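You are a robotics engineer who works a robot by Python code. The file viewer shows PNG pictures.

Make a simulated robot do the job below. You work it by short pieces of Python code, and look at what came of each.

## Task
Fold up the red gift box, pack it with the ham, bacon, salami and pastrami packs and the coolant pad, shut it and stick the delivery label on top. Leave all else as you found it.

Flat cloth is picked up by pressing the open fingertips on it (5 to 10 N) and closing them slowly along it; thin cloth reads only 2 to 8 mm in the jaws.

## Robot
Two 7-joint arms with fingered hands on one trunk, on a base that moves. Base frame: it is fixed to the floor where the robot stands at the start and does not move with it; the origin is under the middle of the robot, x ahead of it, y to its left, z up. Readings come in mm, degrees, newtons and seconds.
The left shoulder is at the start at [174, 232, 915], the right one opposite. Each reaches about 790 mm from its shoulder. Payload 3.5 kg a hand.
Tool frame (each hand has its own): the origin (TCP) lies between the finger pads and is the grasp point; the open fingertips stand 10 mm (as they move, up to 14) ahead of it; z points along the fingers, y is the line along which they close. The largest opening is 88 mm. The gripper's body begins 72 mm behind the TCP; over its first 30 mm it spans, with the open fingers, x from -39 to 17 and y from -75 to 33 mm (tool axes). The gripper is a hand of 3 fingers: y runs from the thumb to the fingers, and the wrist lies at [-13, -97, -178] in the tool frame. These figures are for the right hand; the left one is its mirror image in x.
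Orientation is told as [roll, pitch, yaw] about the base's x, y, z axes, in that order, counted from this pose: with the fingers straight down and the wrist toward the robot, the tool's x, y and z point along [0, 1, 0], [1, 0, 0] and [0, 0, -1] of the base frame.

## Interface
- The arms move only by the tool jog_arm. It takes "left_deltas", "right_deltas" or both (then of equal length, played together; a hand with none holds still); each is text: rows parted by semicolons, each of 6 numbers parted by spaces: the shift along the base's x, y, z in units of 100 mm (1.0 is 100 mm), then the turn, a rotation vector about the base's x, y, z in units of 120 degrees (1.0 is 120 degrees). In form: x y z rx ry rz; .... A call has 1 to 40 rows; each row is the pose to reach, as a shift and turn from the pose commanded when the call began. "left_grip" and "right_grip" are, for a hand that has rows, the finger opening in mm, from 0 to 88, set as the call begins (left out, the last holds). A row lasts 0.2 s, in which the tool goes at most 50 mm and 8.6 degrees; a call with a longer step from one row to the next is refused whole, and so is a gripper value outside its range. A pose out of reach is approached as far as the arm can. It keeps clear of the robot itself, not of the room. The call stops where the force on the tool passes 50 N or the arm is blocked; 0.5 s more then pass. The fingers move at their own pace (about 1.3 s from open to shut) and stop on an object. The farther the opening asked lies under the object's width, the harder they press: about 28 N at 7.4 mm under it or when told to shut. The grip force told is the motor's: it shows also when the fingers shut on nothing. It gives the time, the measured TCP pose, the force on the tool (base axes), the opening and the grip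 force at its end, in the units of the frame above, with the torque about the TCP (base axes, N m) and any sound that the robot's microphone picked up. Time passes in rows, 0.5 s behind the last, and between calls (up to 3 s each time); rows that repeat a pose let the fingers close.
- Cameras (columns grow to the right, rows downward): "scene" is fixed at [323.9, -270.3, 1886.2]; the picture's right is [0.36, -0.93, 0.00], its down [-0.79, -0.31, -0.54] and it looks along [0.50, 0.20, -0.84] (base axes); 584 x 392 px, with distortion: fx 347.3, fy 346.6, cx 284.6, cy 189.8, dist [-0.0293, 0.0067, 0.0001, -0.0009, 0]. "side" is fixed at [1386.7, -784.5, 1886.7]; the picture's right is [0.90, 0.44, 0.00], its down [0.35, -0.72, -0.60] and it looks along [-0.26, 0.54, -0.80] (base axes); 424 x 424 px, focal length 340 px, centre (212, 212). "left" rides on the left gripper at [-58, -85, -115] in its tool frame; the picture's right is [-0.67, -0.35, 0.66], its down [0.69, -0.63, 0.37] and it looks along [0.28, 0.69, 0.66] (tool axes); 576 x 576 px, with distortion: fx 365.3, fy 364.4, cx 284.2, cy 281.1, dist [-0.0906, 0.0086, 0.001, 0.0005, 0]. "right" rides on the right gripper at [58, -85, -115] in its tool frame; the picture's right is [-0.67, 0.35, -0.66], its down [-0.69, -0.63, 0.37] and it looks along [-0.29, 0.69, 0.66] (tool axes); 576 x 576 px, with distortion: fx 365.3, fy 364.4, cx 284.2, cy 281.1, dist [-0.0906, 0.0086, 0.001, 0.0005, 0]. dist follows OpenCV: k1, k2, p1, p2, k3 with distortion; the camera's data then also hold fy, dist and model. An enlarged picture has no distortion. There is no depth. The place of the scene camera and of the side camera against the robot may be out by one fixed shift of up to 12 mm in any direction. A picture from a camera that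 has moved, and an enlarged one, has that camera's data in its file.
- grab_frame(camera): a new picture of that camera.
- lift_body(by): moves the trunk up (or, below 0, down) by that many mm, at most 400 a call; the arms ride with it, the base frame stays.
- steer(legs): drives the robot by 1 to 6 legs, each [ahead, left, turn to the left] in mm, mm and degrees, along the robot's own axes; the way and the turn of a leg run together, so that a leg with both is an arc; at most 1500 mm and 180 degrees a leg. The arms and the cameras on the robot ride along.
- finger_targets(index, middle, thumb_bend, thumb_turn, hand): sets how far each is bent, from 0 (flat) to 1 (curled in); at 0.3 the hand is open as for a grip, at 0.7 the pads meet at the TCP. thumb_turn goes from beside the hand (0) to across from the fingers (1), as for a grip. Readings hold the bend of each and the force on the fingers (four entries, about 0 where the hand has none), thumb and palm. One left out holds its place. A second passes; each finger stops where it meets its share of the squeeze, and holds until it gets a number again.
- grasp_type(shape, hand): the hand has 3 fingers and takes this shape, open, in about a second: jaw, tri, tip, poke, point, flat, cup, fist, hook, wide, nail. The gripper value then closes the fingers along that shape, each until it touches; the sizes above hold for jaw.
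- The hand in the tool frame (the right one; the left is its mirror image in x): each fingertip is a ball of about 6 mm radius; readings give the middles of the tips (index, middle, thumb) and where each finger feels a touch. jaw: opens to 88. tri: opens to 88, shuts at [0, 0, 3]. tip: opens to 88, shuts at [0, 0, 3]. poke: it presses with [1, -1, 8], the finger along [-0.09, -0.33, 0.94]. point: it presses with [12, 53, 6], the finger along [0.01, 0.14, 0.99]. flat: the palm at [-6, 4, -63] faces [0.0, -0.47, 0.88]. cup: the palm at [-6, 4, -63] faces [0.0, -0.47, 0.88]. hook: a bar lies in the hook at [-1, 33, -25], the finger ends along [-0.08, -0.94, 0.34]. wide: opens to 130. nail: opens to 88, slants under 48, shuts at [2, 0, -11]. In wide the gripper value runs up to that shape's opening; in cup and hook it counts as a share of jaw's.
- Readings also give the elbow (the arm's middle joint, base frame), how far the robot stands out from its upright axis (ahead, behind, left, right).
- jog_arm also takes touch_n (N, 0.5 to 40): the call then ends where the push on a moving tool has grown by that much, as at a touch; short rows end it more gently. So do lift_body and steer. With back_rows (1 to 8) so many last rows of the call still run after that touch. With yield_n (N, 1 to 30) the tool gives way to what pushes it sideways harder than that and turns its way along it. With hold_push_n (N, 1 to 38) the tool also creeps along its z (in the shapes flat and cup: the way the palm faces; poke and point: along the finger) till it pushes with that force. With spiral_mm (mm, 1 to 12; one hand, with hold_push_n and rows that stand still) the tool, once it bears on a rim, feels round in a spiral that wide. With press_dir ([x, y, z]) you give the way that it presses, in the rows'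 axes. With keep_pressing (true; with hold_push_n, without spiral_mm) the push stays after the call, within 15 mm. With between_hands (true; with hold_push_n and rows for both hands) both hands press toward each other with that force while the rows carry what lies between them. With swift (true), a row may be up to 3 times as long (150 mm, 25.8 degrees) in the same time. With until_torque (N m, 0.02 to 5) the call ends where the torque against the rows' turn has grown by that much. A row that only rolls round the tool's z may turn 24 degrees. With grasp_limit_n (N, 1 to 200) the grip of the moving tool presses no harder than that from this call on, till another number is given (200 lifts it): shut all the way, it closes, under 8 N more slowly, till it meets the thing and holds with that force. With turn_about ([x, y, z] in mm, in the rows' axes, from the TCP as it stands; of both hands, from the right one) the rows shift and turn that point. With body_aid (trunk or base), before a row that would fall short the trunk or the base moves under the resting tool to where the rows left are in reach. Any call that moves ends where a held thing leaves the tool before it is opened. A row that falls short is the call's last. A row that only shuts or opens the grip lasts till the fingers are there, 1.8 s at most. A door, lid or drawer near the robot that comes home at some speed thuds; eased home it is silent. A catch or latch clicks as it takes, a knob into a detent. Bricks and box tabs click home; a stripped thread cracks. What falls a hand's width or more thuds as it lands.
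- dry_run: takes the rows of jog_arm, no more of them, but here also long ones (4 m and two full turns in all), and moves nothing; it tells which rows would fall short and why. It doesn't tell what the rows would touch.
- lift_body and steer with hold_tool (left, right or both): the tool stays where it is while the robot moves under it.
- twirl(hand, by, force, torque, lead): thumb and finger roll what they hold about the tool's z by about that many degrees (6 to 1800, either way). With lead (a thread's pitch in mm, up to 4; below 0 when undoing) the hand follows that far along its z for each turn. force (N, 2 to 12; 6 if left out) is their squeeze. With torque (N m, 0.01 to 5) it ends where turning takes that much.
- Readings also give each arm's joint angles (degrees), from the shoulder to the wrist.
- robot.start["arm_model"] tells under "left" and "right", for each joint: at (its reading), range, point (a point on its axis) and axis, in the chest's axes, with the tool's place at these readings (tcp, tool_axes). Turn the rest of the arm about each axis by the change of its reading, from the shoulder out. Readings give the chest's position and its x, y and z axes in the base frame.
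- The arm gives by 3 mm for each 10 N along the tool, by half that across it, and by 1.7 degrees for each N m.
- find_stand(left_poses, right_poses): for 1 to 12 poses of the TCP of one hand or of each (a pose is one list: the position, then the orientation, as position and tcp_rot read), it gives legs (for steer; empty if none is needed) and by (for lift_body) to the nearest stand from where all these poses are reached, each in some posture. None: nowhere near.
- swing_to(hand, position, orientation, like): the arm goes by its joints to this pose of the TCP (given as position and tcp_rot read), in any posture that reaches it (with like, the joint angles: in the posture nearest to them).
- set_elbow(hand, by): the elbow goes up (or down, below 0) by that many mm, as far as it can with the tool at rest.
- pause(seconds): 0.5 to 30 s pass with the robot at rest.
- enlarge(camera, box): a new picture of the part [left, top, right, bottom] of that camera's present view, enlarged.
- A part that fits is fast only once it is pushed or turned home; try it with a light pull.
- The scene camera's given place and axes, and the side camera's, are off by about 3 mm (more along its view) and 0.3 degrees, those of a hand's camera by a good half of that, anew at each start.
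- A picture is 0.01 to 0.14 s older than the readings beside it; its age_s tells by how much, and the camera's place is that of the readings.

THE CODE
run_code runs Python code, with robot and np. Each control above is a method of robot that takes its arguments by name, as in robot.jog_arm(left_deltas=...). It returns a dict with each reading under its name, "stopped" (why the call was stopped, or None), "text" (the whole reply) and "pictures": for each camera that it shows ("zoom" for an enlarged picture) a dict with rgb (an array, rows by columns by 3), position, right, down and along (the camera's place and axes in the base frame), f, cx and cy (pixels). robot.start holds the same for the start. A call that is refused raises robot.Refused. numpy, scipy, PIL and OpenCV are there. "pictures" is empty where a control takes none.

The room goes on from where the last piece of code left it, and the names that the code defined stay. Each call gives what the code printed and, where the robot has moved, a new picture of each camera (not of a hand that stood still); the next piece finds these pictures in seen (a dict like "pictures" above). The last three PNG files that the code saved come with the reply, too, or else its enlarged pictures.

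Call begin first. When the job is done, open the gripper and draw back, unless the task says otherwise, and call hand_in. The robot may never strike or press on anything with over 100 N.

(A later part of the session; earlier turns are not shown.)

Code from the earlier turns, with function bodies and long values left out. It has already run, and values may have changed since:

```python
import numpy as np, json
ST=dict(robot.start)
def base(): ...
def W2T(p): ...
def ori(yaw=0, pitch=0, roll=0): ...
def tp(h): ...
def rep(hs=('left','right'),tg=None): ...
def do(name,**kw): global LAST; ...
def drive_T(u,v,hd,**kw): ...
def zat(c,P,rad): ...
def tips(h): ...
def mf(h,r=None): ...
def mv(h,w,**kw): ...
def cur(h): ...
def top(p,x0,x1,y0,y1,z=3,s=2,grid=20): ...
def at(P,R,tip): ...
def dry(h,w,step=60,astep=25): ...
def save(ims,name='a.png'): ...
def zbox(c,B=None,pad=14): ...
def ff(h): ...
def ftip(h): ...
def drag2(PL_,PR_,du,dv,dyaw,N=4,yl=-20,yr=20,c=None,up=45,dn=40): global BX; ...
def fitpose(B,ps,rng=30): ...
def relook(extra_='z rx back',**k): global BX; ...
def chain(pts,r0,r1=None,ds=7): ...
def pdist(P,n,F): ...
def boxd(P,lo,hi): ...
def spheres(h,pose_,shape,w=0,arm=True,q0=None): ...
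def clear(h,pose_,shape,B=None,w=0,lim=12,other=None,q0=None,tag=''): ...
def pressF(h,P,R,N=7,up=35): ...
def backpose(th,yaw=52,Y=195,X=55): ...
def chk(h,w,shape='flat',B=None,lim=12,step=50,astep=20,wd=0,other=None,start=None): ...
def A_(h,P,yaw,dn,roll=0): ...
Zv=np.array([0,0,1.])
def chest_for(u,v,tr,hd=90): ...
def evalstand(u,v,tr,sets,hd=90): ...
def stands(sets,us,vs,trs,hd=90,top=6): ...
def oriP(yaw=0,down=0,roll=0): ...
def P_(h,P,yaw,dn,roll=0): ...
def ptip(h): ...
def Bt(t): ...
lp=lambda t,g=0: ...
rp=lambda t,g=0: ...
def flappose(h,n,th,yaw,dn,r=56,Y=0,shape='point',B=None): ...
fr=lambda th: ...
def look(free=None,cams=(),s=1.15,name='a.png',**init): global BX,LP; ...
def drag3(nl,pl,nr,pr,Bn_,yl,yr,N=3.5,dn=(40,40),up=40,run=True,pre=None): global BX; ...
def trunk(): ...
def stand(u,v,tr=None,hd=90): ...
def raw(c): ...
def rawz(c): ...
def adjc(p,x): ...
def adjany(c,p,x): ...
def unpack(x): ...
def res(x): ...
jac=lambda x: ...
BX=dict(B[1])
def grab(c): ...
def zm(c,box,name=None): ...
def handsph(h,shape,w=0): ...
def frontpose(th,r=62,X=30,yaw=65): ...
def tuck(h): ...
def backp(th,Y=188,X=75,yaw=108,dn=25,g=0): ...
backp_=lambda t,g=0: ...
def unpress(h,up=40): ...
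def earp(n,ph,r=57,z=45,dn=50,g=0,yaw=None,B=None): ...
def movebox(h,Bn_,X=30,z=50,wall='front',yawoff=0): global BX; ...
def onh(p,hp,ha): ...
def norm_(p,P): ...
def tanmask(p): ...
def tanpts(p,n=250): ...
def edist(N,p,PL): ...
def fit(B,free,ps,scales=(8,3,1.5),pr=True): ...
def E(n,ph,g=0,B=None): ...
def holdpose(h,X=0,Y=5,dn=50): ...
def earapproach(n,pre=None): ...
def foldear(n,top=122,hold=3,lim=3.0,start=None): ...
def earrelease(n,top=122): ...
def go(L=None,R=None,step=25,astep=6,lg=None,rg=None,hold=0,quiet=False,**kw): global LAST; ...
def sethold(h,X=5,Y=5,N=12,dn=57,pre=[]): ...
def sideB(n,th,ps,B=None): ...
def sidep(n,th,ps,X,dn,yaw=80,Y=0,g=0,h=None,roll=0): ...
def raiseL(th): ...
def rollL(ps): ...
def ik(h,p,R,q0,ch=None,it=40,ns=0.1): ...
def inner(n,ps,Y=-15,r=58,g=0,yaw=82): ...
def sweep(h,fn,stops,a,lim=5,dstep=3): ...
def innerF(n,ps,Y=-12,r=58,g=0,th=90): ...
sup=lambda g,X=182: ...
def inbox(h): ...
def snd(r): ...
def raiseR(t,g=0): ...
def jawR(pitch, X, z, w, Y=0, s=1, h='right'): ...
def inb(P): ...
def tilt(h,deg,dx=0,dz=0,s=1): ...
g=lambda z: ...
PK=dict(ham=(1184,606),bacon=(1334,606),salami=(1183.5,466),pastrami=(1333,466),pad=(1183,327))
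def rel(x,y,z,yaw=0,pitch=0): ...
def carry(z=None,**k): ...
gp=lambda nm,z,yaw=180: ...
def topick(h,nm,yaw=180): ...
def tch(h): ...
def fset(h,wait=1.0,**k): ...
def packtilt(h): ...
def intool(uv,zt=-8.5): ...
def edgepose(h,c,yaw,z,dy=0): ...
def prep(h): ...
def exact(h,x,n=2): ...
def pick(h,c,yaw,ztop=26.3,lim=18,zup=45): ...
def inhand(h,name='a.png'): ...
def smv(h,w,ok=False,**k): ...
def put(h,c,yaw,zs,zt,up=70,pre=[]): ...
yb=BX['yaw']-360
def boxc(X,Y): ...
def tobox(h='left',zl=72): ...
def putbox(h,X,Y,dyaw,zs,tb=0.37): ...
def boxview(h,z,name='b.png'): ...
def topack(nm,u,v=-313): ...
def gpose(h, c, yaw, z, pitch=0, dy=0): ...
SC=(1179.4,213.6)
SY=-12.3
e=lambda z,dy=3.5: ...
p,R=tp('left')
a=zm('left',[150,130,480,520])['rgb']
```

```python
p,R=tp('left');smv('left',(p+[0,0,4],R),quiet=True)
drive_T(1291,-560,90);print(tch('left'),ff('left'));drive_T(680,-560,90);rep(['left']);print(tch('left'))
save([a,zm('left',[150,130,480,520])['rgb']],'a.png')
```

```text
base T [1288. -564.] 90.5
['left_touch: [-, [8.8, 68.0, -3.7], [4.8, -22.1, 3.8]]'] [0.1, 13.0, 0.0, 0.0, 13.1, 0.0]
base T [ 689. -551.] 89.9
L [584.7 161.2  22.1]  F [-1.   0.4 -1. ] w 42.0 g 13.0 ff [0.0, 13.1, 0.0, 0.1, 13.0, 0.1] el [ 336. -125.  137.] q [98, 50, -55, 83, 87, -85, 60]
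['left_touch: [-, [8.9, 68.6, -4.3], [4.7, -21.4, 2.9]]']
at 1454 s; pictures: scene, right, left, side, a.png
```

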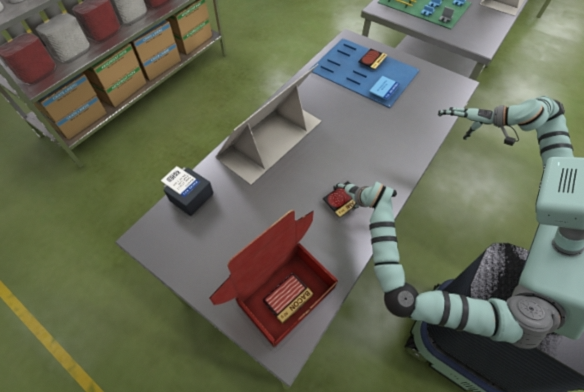

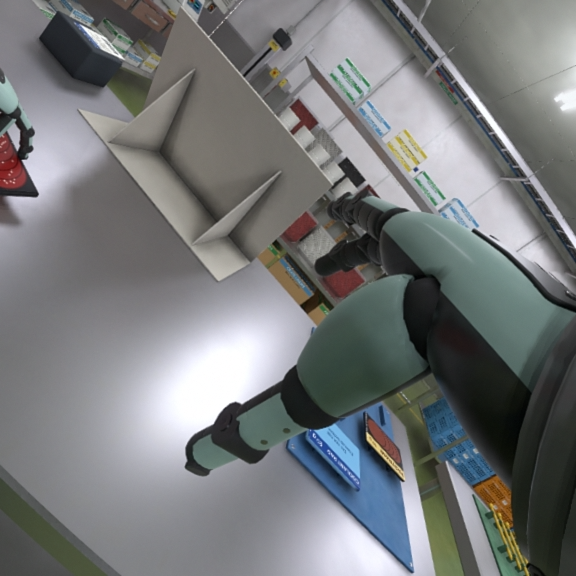

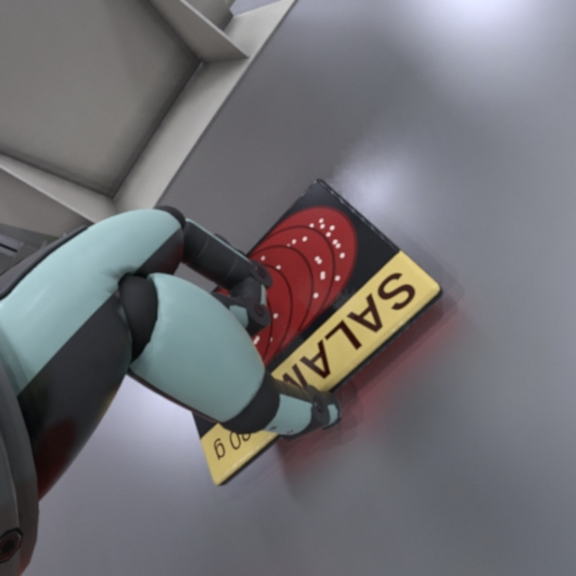

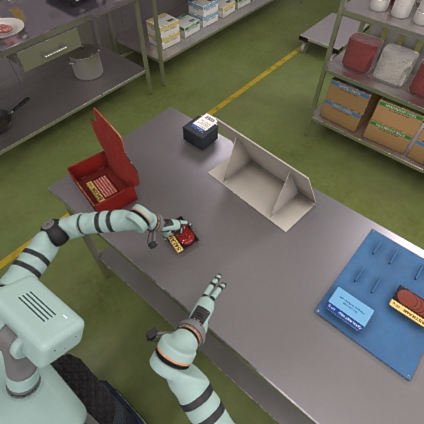

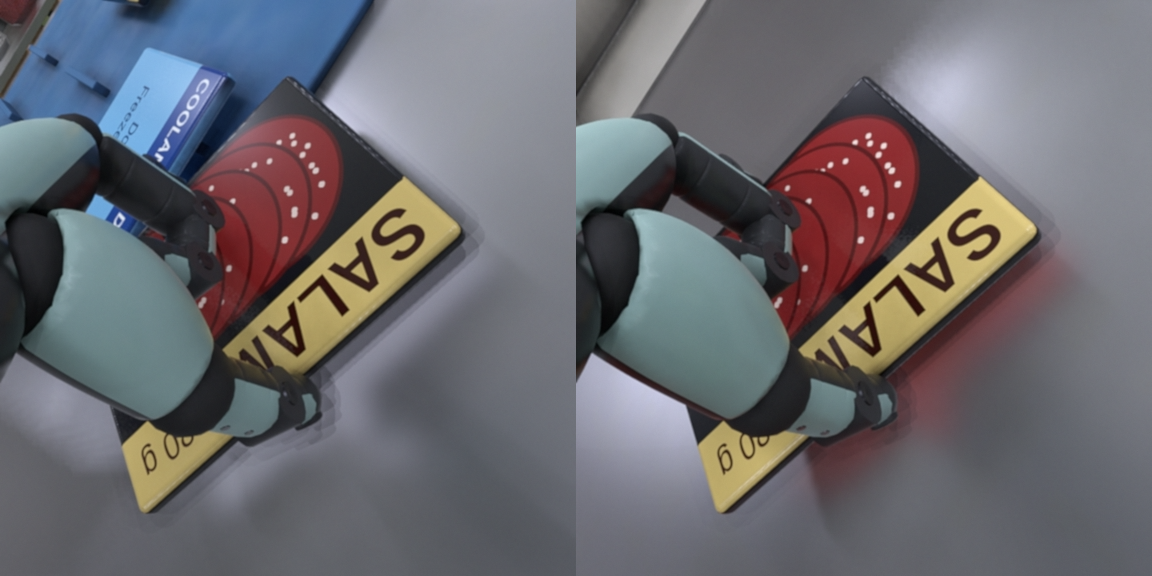

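```python
import json,re
def touches(h):
    s=tch(h)[0].split(':',1)[1].replace('[-,','[null,').replace(' -,',' null,').replace(' -]',' null]');return json.loads(s)
def holdframe(h,n=3):
    T=[]
    for i in range(n): do('pause',seconds=0.5);T.append(touches(h)[1:])
    a,b=np.mean(T,0);y=(a-b)/np.linalg.norm(a-b);zz=np.array([0,0,1.]);zz=zz-y*(zz@y);zz/=np.linalg.norm(zz);print('grip',a.round(1),b.round(1))
    return np.c_[np.cross(y,zz),y,zz],(a+b)/2
def hpose(HF,c,yaw,z): return at(np.array([c[0],c[1],z]),ori(yaw)@HF[0].T,HF[1])
def deliver(h,HF,X,Y,dyaw,zs,tb=0.41):
    b=base();c=W2T([b[0],b[1],0]);tgt=boxc(0,-35);yaw=BX['yaw']-360+dyaw
    p0=tp(h)[0];x=hpose(HF,(tgt[0]+c[0]-320,tgt[1]+(c[1]+560)),yaw,112)
    smv(h,x,step=14,astep=4,quiet=True);drive_T(320,-560,90);print(tch(h))
    e=lambda zz:hpose(HF,boxc(X,Y),yaw,zz)
    if not dry(h,[e(108),e(zs-3)]): raise Exception('reach')
    smv(h,e(106),step=10,astep=4,quiet=True)
    smv(h,e(zs+14),step=9,quiet=True,hold=1);exact(h,e(zs+14),1)
    r=smv(h,e(zs),ok=True,step=3,hold=1,touch_n=2.0);print(tch(h),inb(tips(h)).round(1))
    if r['stopped']: smv(h,(tp(h)[0]+Zv*0.7,None),hold=1,quiet=True)
    fset(h,thumb_bend=tb,wait=1.5)
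    p,R=cur(h);d=ori(yaw)[:,1]*6;smv(h,[(p+d,R)],hold=1,quiet=True);print(ff(h))
    smv(h,[(np.array([*(p+d)[:2],100]),R),edgepose(h,boxc(0,-45),yaw,135)],step=10,quiet=True)
HF=holdframe('left');deliver('left',HF,-1,-4,1.5,21);boxview('left',23.5)
```

```text
grip [ 9.2 67.5 -4.2] [  5.7 -22.    2.8]
base T [ 317. -560.] 89.8
['left_touch: [-, [8.8, 68.0, -4.4], [5.8, -21.7, 3.1]]']
dry left 3 every row is in reach
L [197.9 123.   27. ] err 5.2/0.3 F [0.4 0.  0.4] w 42.0 g 13.2 ff [0.0, 13.0, 0.1, 0.0, 12.9, 0.1] el [ -49. -141.  153.] q [100, 54, -57, 88, 94, -93, 72]
   ! stopped in row 5 (left hand): the force on the tool changed by as much as was asked; the commanded pose now lies on the row's line, as far along as the tool got []
['left_touch: [-, [8.9, 68.0, -4.2], [5.4, -22.3, 3.5]]'] [[ 10.5 -28.   77. ]
 [ -1.7  43.4  25.4]
 [  2.1 -53.9  25.8]]
left [1.0, 0.19, 0.41, 1.0] [[-3.5, -3.7, -49.8], [9.7, 65.7, -0.9], [2.2, -40.9, 2.6]] [0.1, 0.0, 0.1, 0.1, 0.3, 0.1] []
[0.0, 0.1, 0.0, 0.0, 0.2, 0.1]
at 1472 s; pictures: scene, right, left, side, b.png
```

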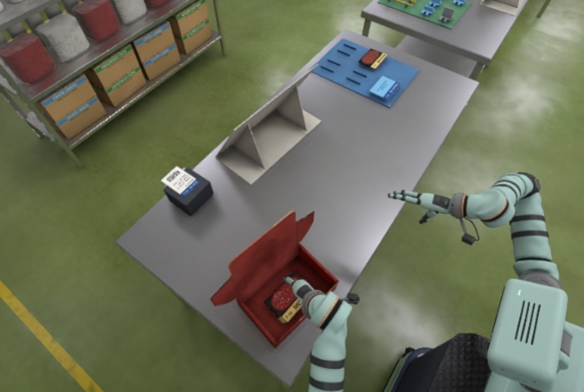

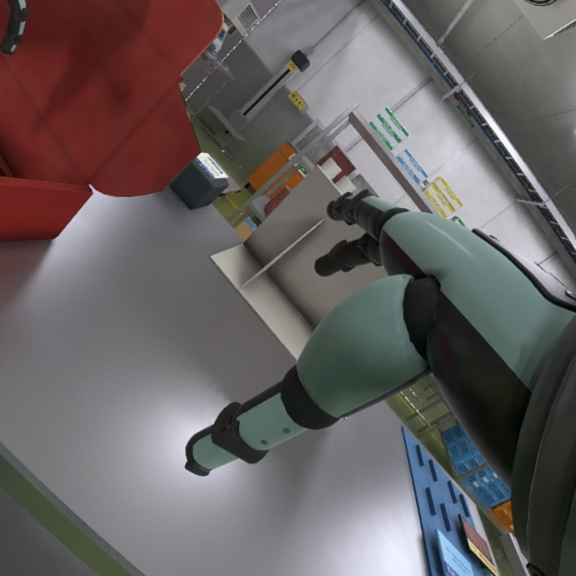

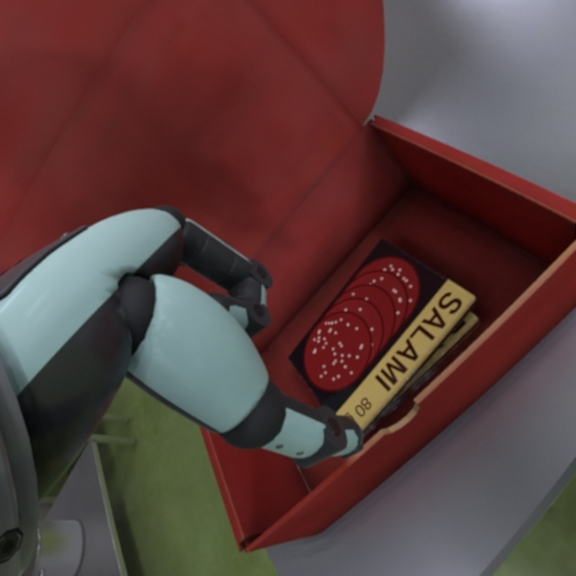

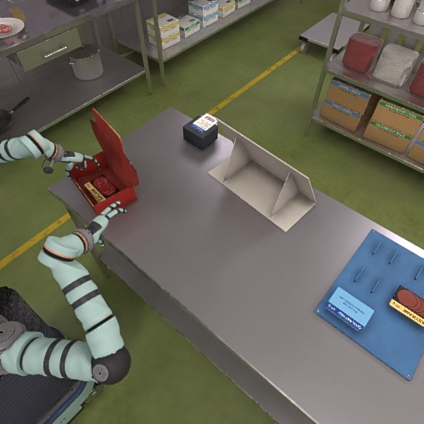

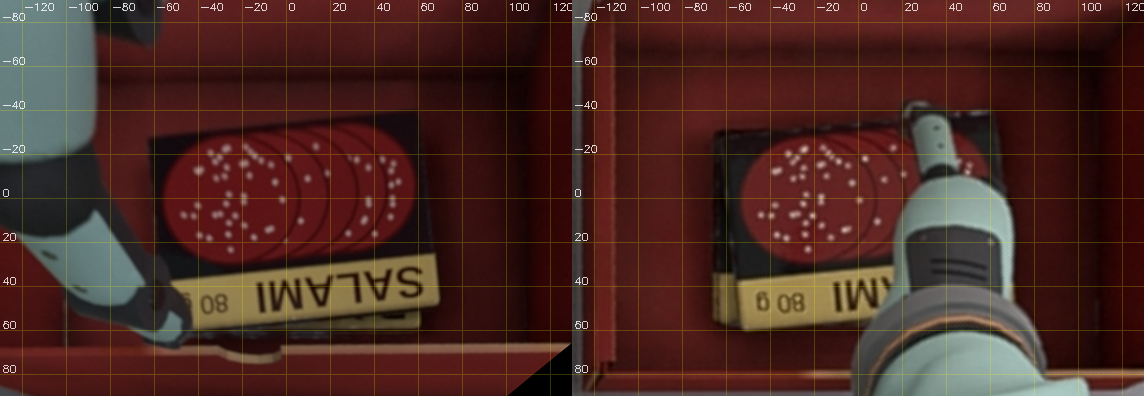

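```python
drive_T(680,-560,90);look('u v yaw back')
def topack(nm,u,v=-313):
    drive_T(u,-560,90);drive_T(u,v,90)
    fset('left',index=1.0,middle=0.18,thumb_bend=0.34,wait=1.5)
    c=PK[nm];smv('left',edgepose('left',(c[0]+10,c[1]-60),0,115),step=20,quiet=True)
    A=zat('left',[*c,26],95)
    save([top(A,c[0]-85,c[0]+85,c[1]-70,c[1]+70,z=25.8,s=3)],'b.png')
topack('pastrami',1370)
```

```text
base T [ 679. -562.] 89.7
fit {'u': 196.1, 'v': 148.3, 'yaw': 348.5, 'back': 89.0} med 1.12
base T [1367. -562.] 88.6
base T [1367. -313.] 90.1
left [1.0, 0.18, 0.35, 1.0] [[-3.5, -3.7, -49.8], [10.4, 67.0, -0.5], [3.5, -46.6, 1.0]] [0.0, 0.1, 0.1, 0.0, 0.1, 0.0] []
at 1486 s; pictures: scene, right, left, side, a.png, b.png
```

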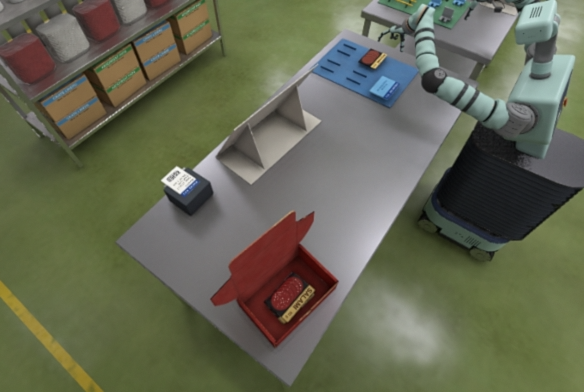

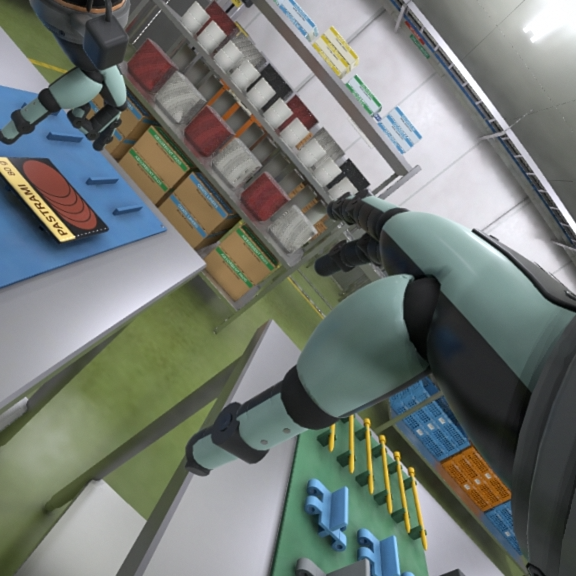

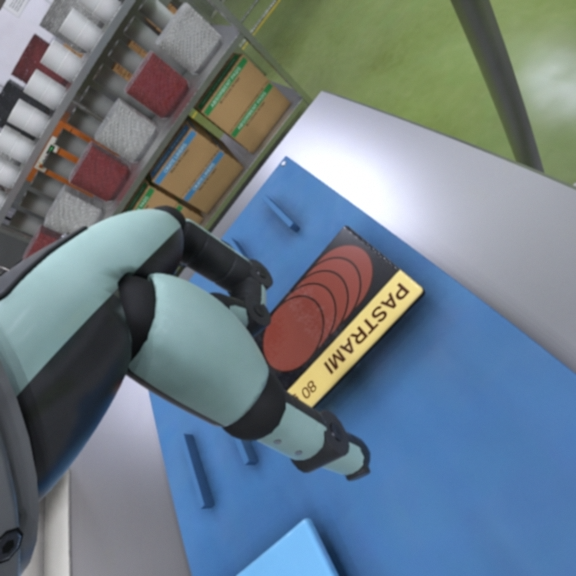

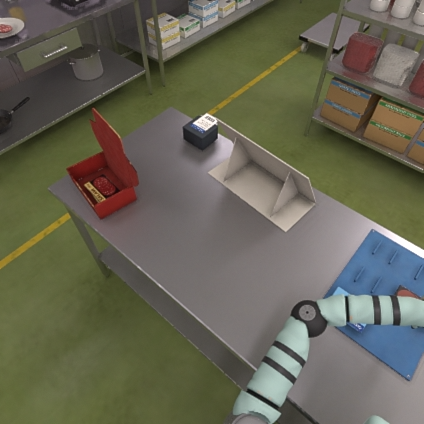

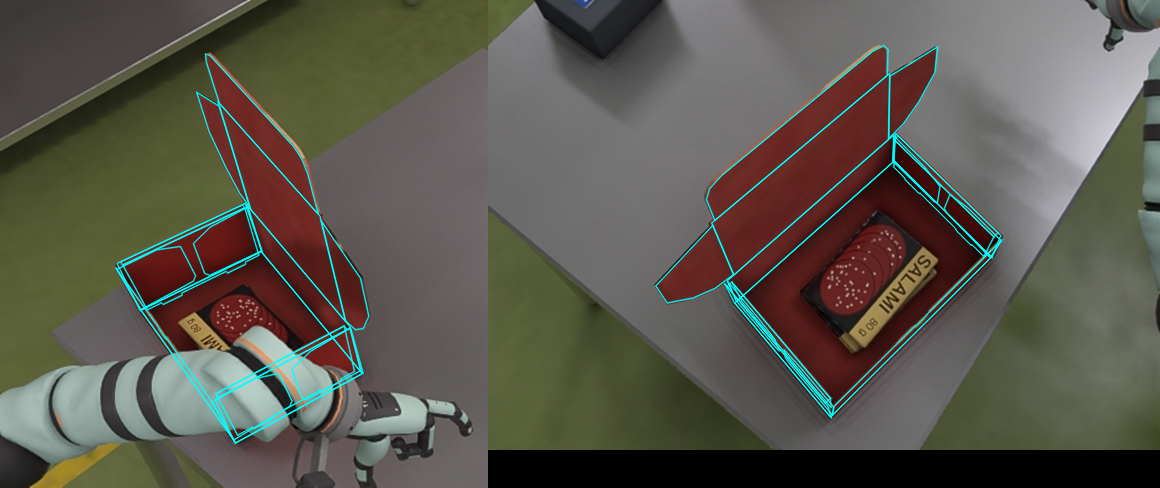

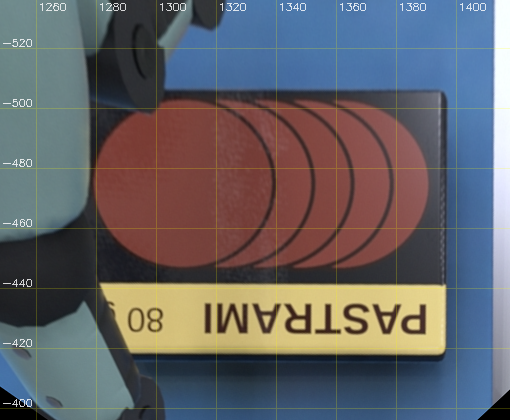

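```python
def pick2(h,c,yaw,z=20.0):
    HF0=None;a=np.array([9.5,69.5,-2.3]);b=np.array([2.5,-28,3.0]);y=(a-b)/np.linalg.norm(a-b);zz=np.array([0,0,1.]);zz=zz-y*(zz@y);zz/=np.linalg.norm(zz)
    G=(np.c_[np.cross(y,zz),y,zz],(a+b)/2);e=lambda z_,dy:hpose(G,np.array(c)+ori(yaw)[:2,1]*dy,yaw,z_)
    if not dry(h,[e(100,8),e(z,8)]): raise Exception('reach')
    smv(h,e(95,8),quiet=True);smv(h,e(z+20,8),step=15,quiet=True);smv(h,e(z,8),step=6,hold=1,touch_n=4,quiet=True)
    smv(h,e(z,3),hold=1,quiet=True);exact(h,e(z,3))
    for t_ in (0.44,0.48,0.51,0.54,0.57):
        fset(h,thumb_bend=t_,wait=0.5)
        if min(ff(h)[1],ff(h)[4])>8: break
    smv(h,e(z+12,3),step=4,hold=1);print(tch(h))
    return e
e=pick2('left',(1334.3,463.5),0);HF=holdframe('left');inhand('left');a=zm('left',[150,130,480,520])['rgb'];save(a,'b.png')
```

```text
dry left 4 every row is in reach
left [1.0, 0.18, 0.45, 1.0] [[-3.5, -3.7, -49.8], [10.4, 67.0, -0.5], [0.5, -34.9, 1.7]] [0.0, 0.2, 0.0, 0.0, 0.2, 0.0] []
left [1.0, 0.17, 0.47, 1.0] [[-3.5, -3.7, -49.8], [8.2, 68.0, -1.8], [1.6, -29.4, 3.1]] [0.0, 5.1, 0.1, 0.0, 4.9, 0.0] ['left_touch: [-, [8.7, 64.5, -7.1], [2.2, -25.3, 2.6]]']
left [1.0, 0.16, 0.5, 0.99] [[-3.5, -3.7, -49.8], [9.2, 68.6, -1.1], [-1.5, -28.7, 2.8]] [0.0, 9.1, 0.0, 0.0, 9.2, 0.0] ['left_touch: [-, [8.5, 65.3, -7.8], [-2.8, -24.0, 2.0]]']
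L [1338.6  444.4   34.5] err 1.5/0.1 F [ 0.  -0.4 -1.1] w 41.5 g 8.8 ff [0.0, 9.1, 0.1, 0.1, 9.1, 0.1] el [1143.  137.  171.] q [112, 28, -60, 50, 87, -90, 68]
['left_touch: [-, [8.6, 64.7, -8.4], [-2.9, -23.6, 1.7]]']
grip [ 9.  65.  -7.9] [ -2.2 -24.4   2.1]
at 1499 s; pictures: scene, left, side, a.png, b.png
```

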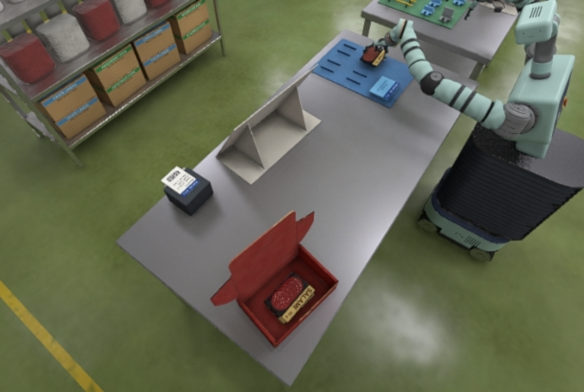

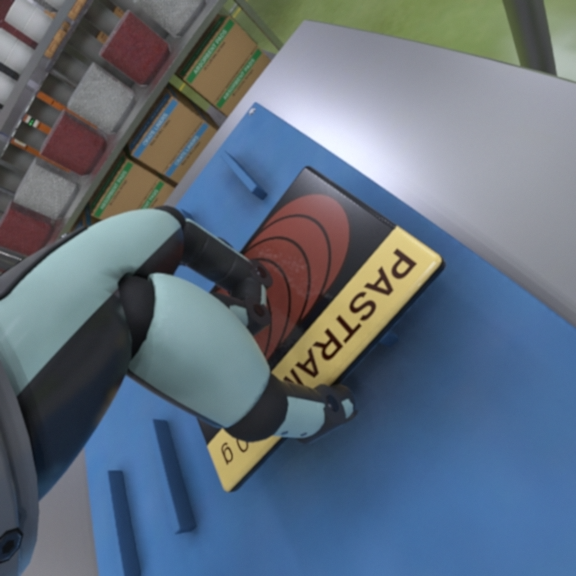

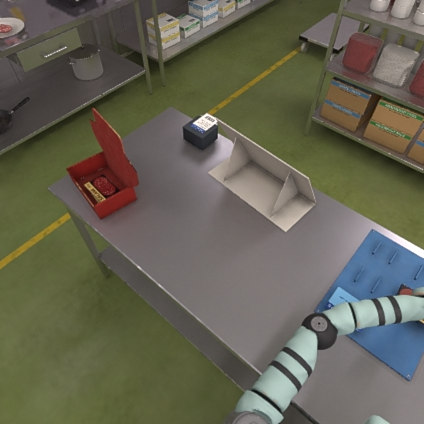

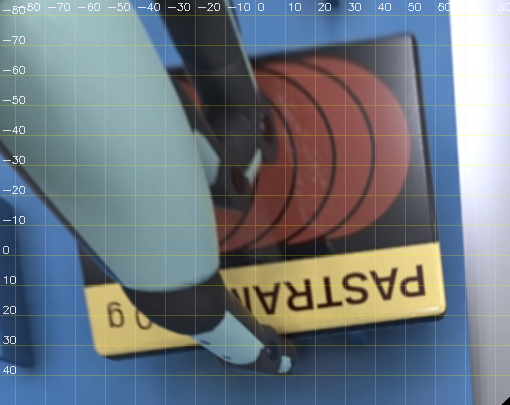

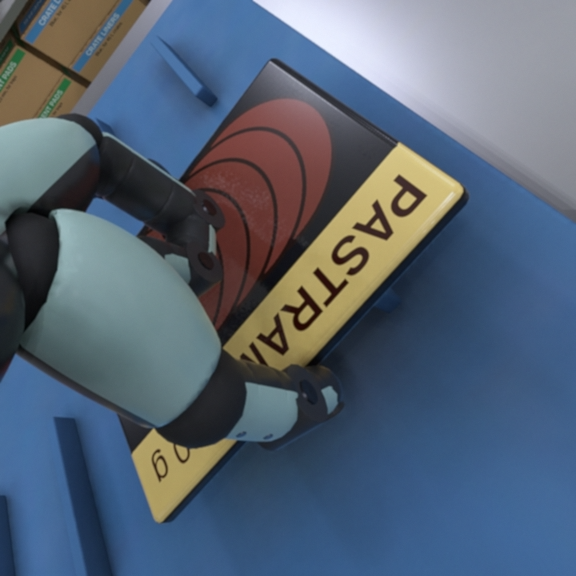

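```python
def fixHF(a,b):
    a=np.array(a,float);b=np.array(b,float);y=(a-b)/np.linalg.norm(a-b);zz=np.array([0,0,1.]);zz=zz-y*(zz@y);zz/=np.linalg.norm(zz);return np.c_[np.cross(y,zz),y,zz],(a+b)/2
HF=fixHF([9,65,-5.2],[-2.2,-24.4,0])
drive_T(1367,-560,90);smv('left',hpose(HF,(1290,170),-5,28),step=12,quiet=True);drive_T(680,-560,90);rep(['left']);print(tch('left'))
b_=zm('left',[150,130,480,520])['rgb'];save([a,b_],'b.png')
```

```text
base T [1375. -562.] 90.7
base T [ 675. -552.] 89.3
L [609.  157.6  28.9]  F [ 0.2  0.7 -1. ] w 41.5 g 8.6 ff [0.0, 9.1, 0.1, 0.1, 9.2, 0.0] el [ 360. -112.  153.] q [104, 44, -58, 77, 91, -92, 70]
['left_touch: [-, [8.4, 64.7, -7.9], [-1.7, -23.5, 2.7]]']
at 1508 s; pictures: scene, right, left, side, b.png
```

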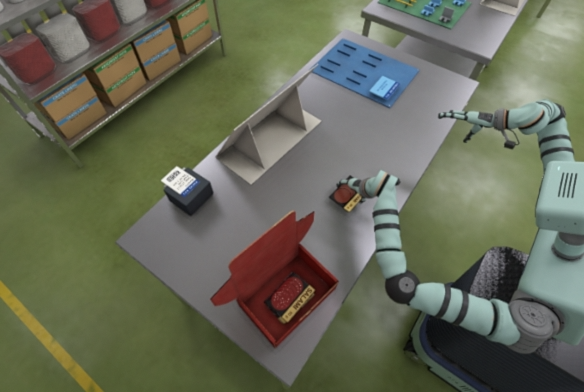

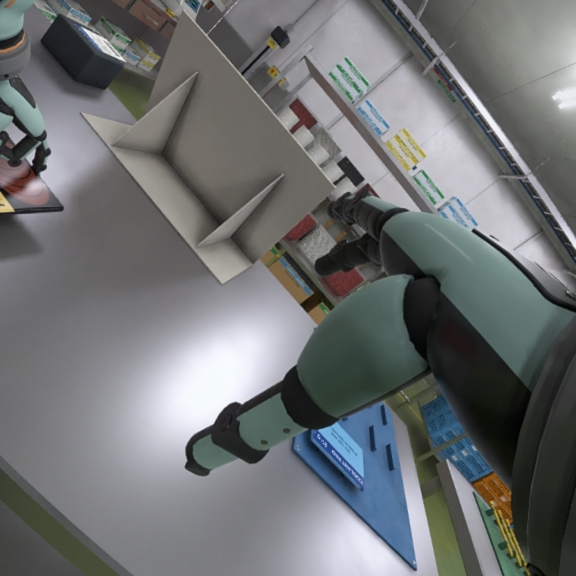

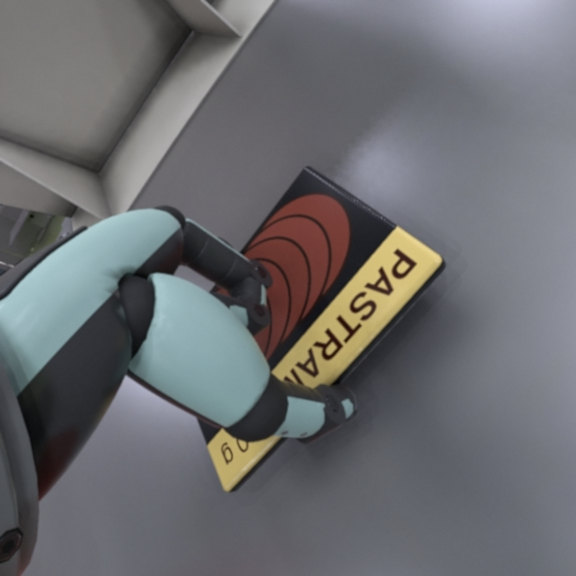

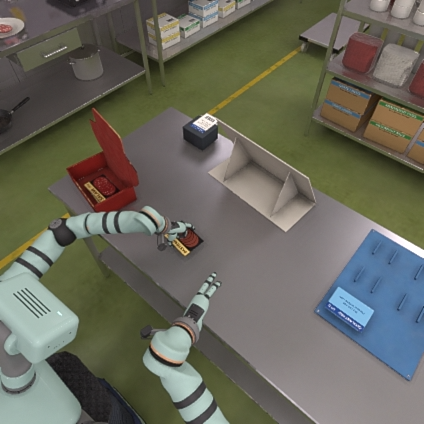

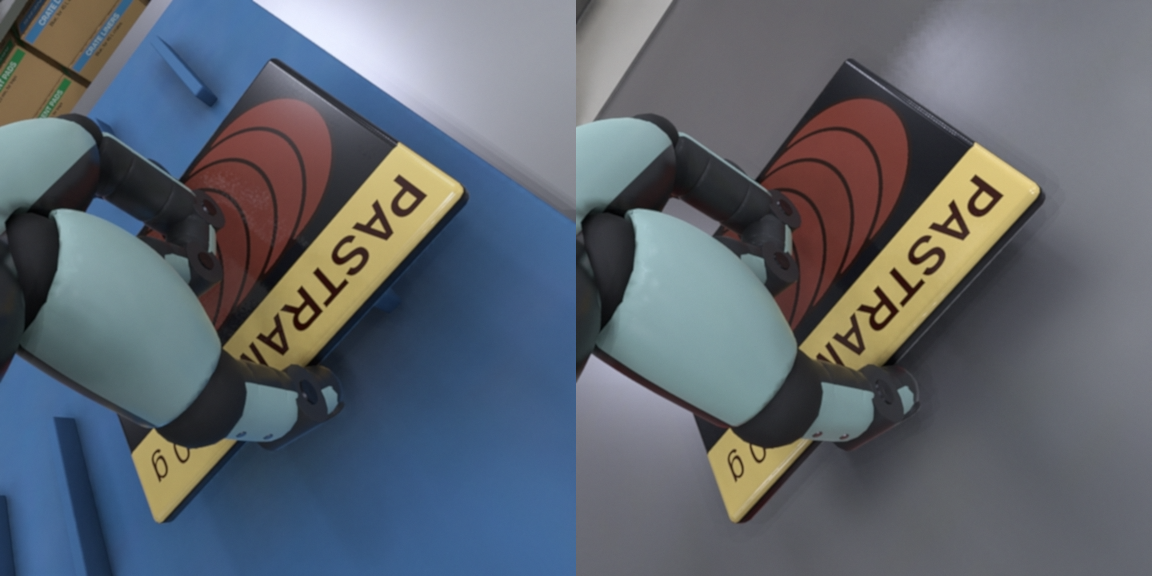

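```python
deliver('left',HF,0,-1,0.5,28,tb=0.42);boxview('left',30.5,'c.png')
drive_T(680,-560,90);look('u v yaw back')
topack('pad',1280,-430)
```

```text
base T [ 324. -565.] 90.5
['left_touch: [-, [9.6, 64.9, -8.4], [-2.2, -23.5, 2.6]]']
dry left 3 every row is in reach
L [193.  128.   33.3] err 6.8/0.2 F [ 0.5  0.2 -0.1] w 43.8 g 4.3 ff [0.1, 4.4, 0.1, 0.0, 4.7, 0.1] el [ -49. -147.  150.] q [99, 53, -54, 85, 96, -91, 61]
   ! stopped in row 4 (left hand): the force on the tool changed by as much as was asked; the commanded pose now lies on the row's line, as far along as the tool got []
['left_touch: [-, [9.1, 61.8, -4.5], [1.4, -26.6, 4.2]]'] [[  4.  -21.6  83.3]
 [ -0.4  46.7  30.1]
 [ -2.7 -51.2  32.4]]
left [1.0, 0.17, 0.48, 1.0] [[-3.5, -3.7, -49.8], [9.3, 68.0, -0.8], [1.1, -34.0, 1.3]] [0.0, 0.3, 0.0, 0.0, 0.1, 0.0] ['left_touch: [-, [9.1, 62.3, -3.9], -]']
L [193.3 128.7  33.4] err 5.6/0.0 F [ 0.1  0.4 -0.4] w 45.4 g 0.5 ff [0.1, 0.3, 0.0, 0.1, 0.5, 0.0] el [ -50. -147.  148.] q [99, 53, -54, 85, 96, -91, 61]
   ! stopped in row 1 (left hand): the held thing left the tool; the commanded pose is now the measured one []
Traceback (most recent call last):
  File "code189", line 1, in <module>
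    deliver('left',HF,0,-1,0.5,28,tb=0.42);boxview('left',30.5,'c.png')
    ~~~~~~~^^^^^^^^^^^^^^^^^^^^^^^^^^^^^^^
  File "code185", line 21, in deliver
    p,R=cur(h);d=ori(yaw)[:,1]*6;smv(h,[(p+d,R)],hold=1,quiet=True);print(ff(h))
                                 ~~~^^^^^^^^^^^^^^^^^^^^^^^^^^^^^^^
  File "code160", line 3, in smv
    if any('out of reach' in l for l in extra(r)) or (r['stopped'] and not ok): raise Exception('move failed')
                                                                                ^^^^^^^^^^^^^^^^^^^^^^^^^^^^^^
Exception: move failed
at 1522 s; pictures: scene, right, left, side
```

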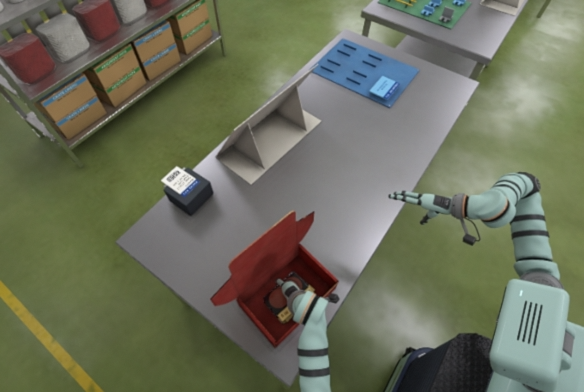

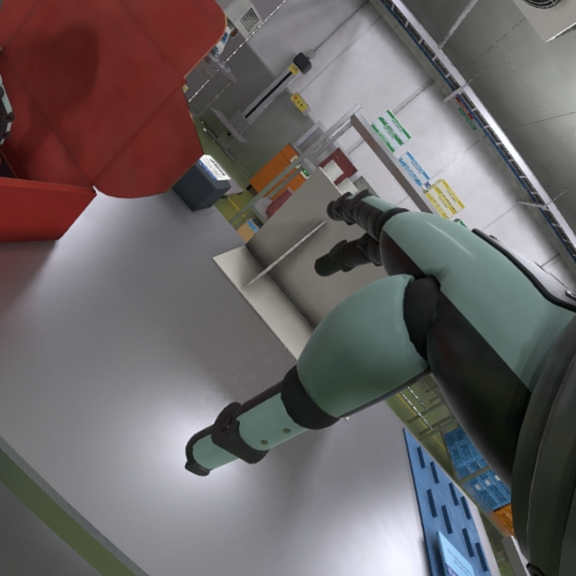

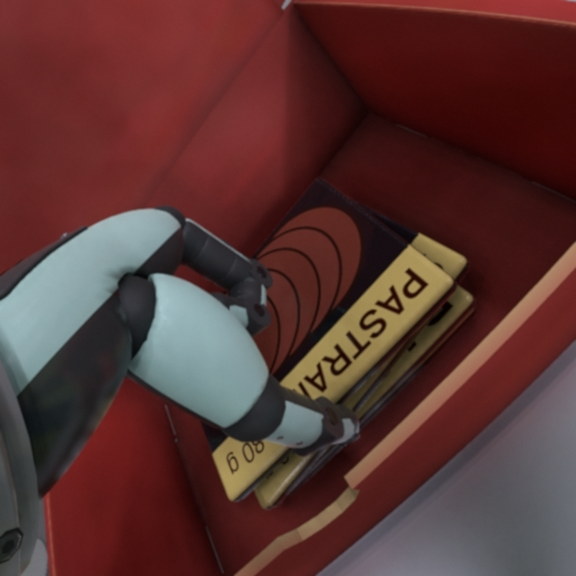

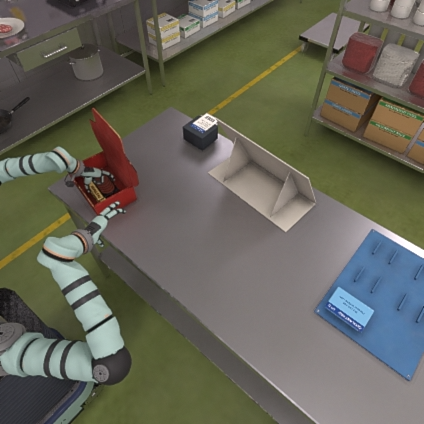

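```python
fset('left',thumb_bend=0.39,wait=1.0)
p,R=tp('left');d=ori(yb)[:,1]*3;mv('left',[(p+d,R)],hold=1);print(ff('left'))
smv('left',[(np.array([*(p+d)[:2],100]),R),edgepose('left',boxc(0,-45),yb,135)],step=10,quiet=True)
boxview('left',30.5,'c.png')
drive_T(680,-560,90);look('u v yaw back')
topack('pad',1280,-430)
```

```text
left [1.0, 0.18, 0.37, 1.0] [[-3.5, -3.7, -49.8], [9.5, 67.2, -0.6], [1.8, -38.2, 3.0]] [0.0, 0.2, 0.1, 0.0, 0.0, 0.1] []
L [194.5 131.   34.4] err 1.3/0.0 F [-0.4  0.9  0.8] w 48.0 g 0.0 ff [0.0, 0.0, 0.0, 0.0, 0.0, 0.0] el [ -49. -145.  151.] q [99, 53, -54, 84, 96, -91, 60]
[0.0, 0.0, 0.0, 0.0, 0.0, 0.0]
base T [ 677. -559.] 90.3
fit {'u': 196.1, 'v': 148.1, 'yaw': 348.5, 'back': 89.0} med 1.11
base T [1282. -558.] 90.3
base T [1286. -433.] 90.4
left [1.0, 0.18, 0.33, 1.0] [[-3.5, -3.7, -49.8], [9.5, 67.2, -0.6], [2.5, -45.2, 2.0]] [0.1, 0.0, 0.0, 0.1, 0.0, 0.0] []
at 1539 s; pictures: scene, right, left, side, c.png, a.png, b.png
```

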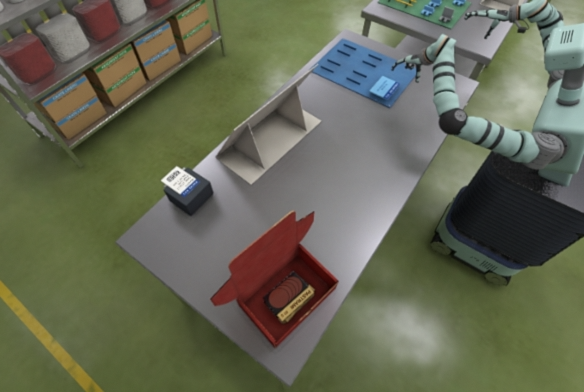

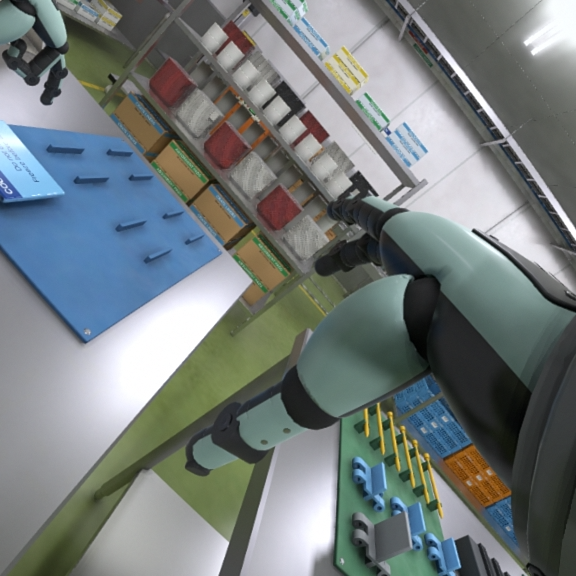

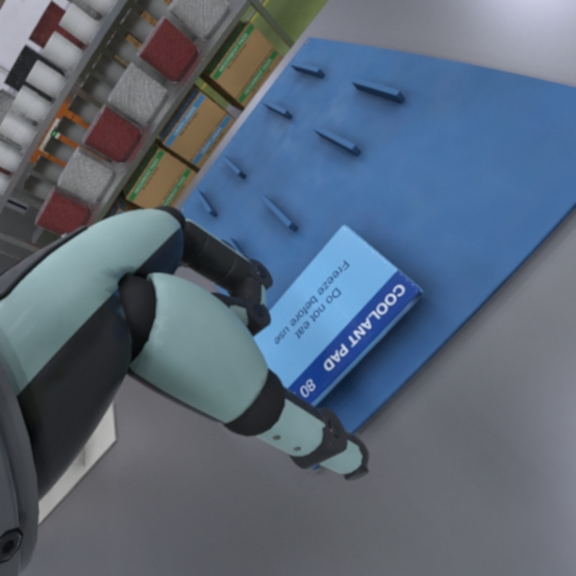

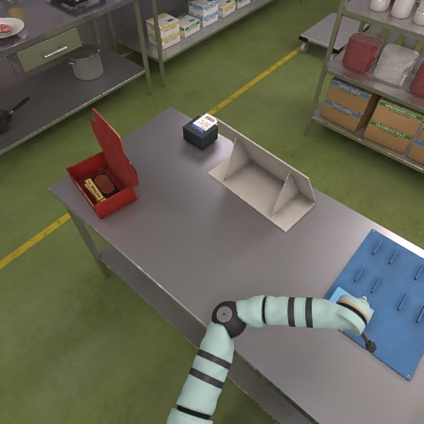

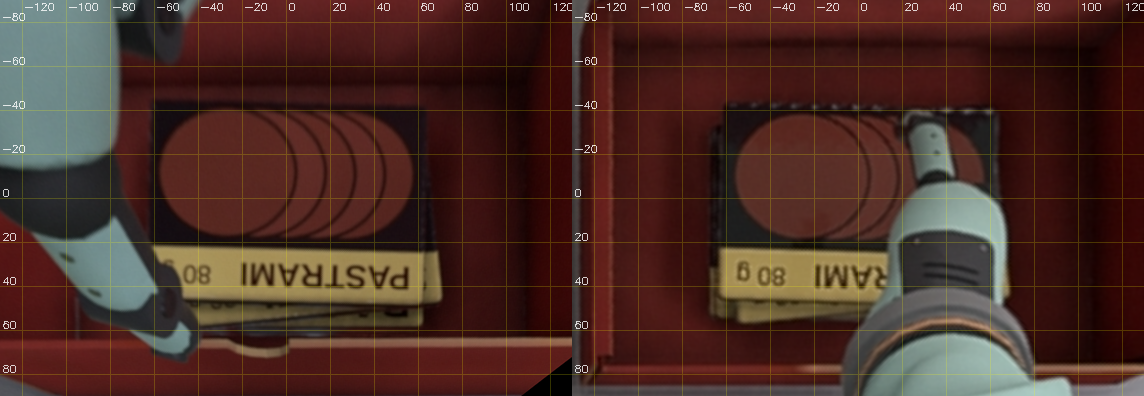

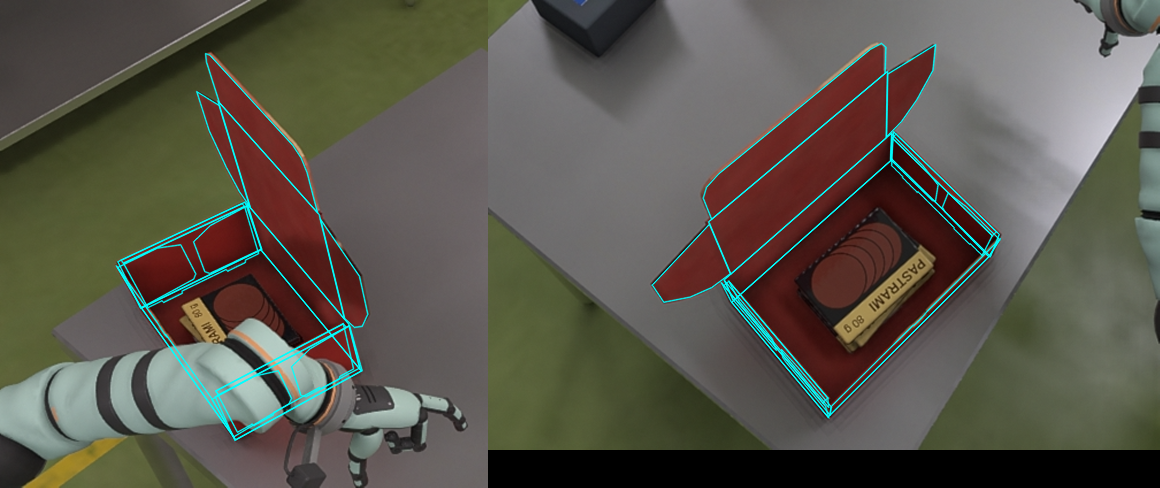

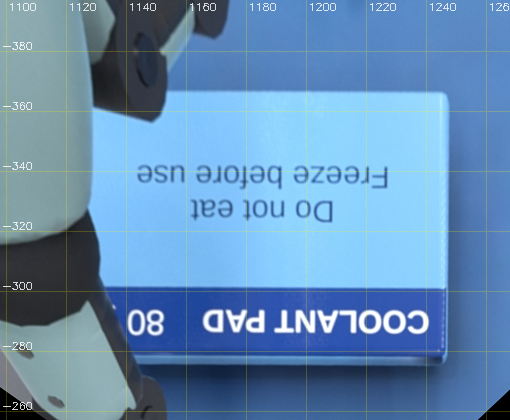

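```python
do('pause',seconds=0.5)
c=PK['pad'];A=zat('left',[*c,26],95);B=zm('side',[315,270,390,345])
save([top(p_,c[0]-85,c[0]+85,c[1]-70,c[1]+70,z=25.5,s=3) for p_ in (A,B)],'b.png');print(A['position'],tp('left')[0])
```

```text
[1243.06603119  162.92783128  231.01016151] [1194.27872362  250.68063411  117.4       ]
at 1540 s; pictures: scene, side, b.png
```

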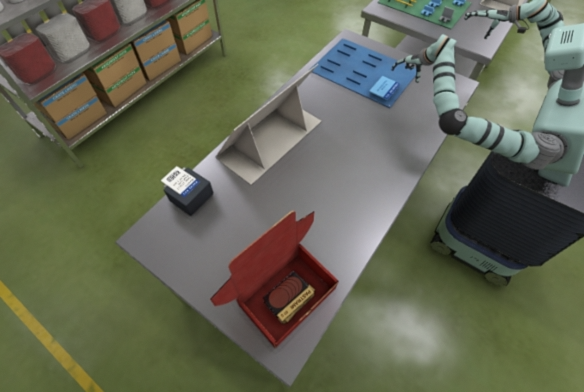

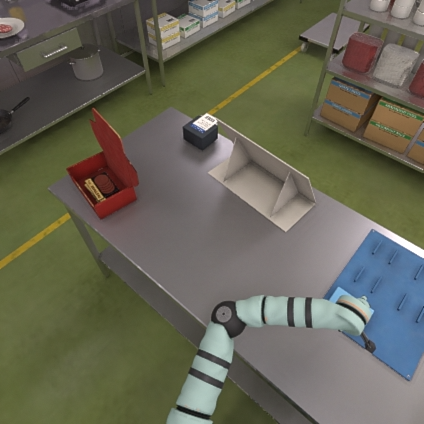

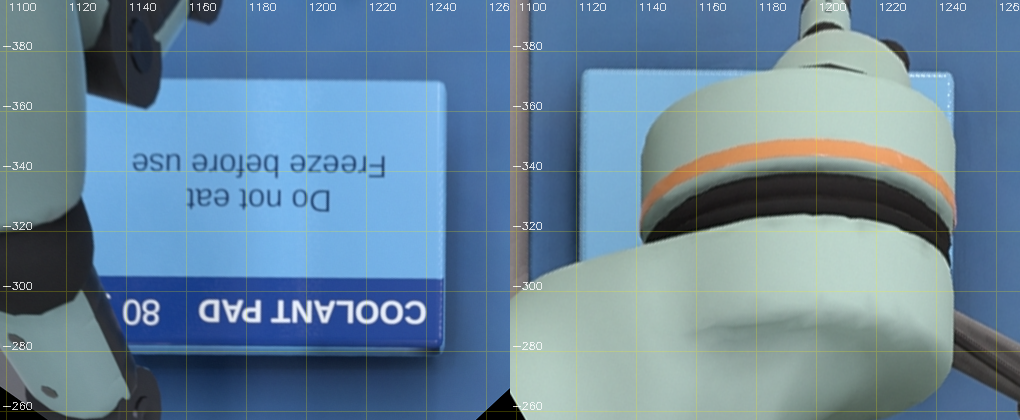

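```python
e=pick2('left',(1184,326.3),-0.4);HF=holdframe('left');inhand('left');a=zm('left',[150,130,480,520])['rgb']
if min(ff('left')[1],ff('left')[4])>6:
    drive_T(1286,-560,90);p,R=tp('left');smv('left',(np.array([p[0],150,30.]),R),step=12,quiet=True);drive_T(680,-560,90);rep(['left']);print(tch('left'))
save([a,zm('left',[150,130,480,520])['rgb']],'b.png')
```

```text
dry left 4 every row is in reach
left [1.0, 0.18, 0.44, 1.0] [[-3.5, -3.7, -49.8], [9.5, 67.2, -0.6], [1.3, -33.9, 2.1]] [0.0, 0.3, 0.1, 0.0, 0.1, 0.0] []
left [1.0, 0.18, 0.5, 0.99] [[-3.5, -3.7, -49.8], [9.9, 67.0, -0.3], [-0.7, -31.2, 1.8]] [0.0, 4.6, 0.1, 0.0, 4.7, 0.0] ['left_touch: [-, [9.2, 63.2, -6.3], [-1.0, -26.4, 2.4]]']
left [1.0, 0.18, 0.47, 0.99] [[-3.5, -3.7, -49.8], [10.1, 67.4, -1.2], [-1.1, -29.0, 1.9]] [0.0, 10.4, 0.1, 0.1, 10.1, 0.1] ['left_touch: [-, [10.3, 64.2, -5.6], [-0.8, -25.0, 2.8]]']
L [1188.5  306.7   33.6] err 1.5/0.4 F [-0.1 -0.1  0. ] w 43.2 g 10.1 ff [0.0, 10.2, 0.0, 0.0, 10.2, 0.0] el [979.  10. 162.] q [106, 42, -59, 68, 89, -93, 72]
['left_touch: [-, [10.4, 63.7, -4.6], [-0.6, -26.4, 2.8]]']
grip [ 9.9 63.5 -4.8] [ -0.9 -25.9   2.7]
base T [1282. -559.] 90.5
base T [ 670. -557.] 90.4
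L [570.4 147.2  30.1]  F [-0.3  0.5 -0.3] w 43.2 g 10.1 ff [0.0, 10.0, 0.0, 0.0, 10.2, 0.1] el [ 334. -127.  157.] q [104, 46, -60, 79, 91, -96, 80]
['left_touch: [-, [10.3, 63.1, -5.7], [-0.2, -26.0, 3.2]]']
at 1559 s; pictures: scene, right, left, side, a.png, b.png
```

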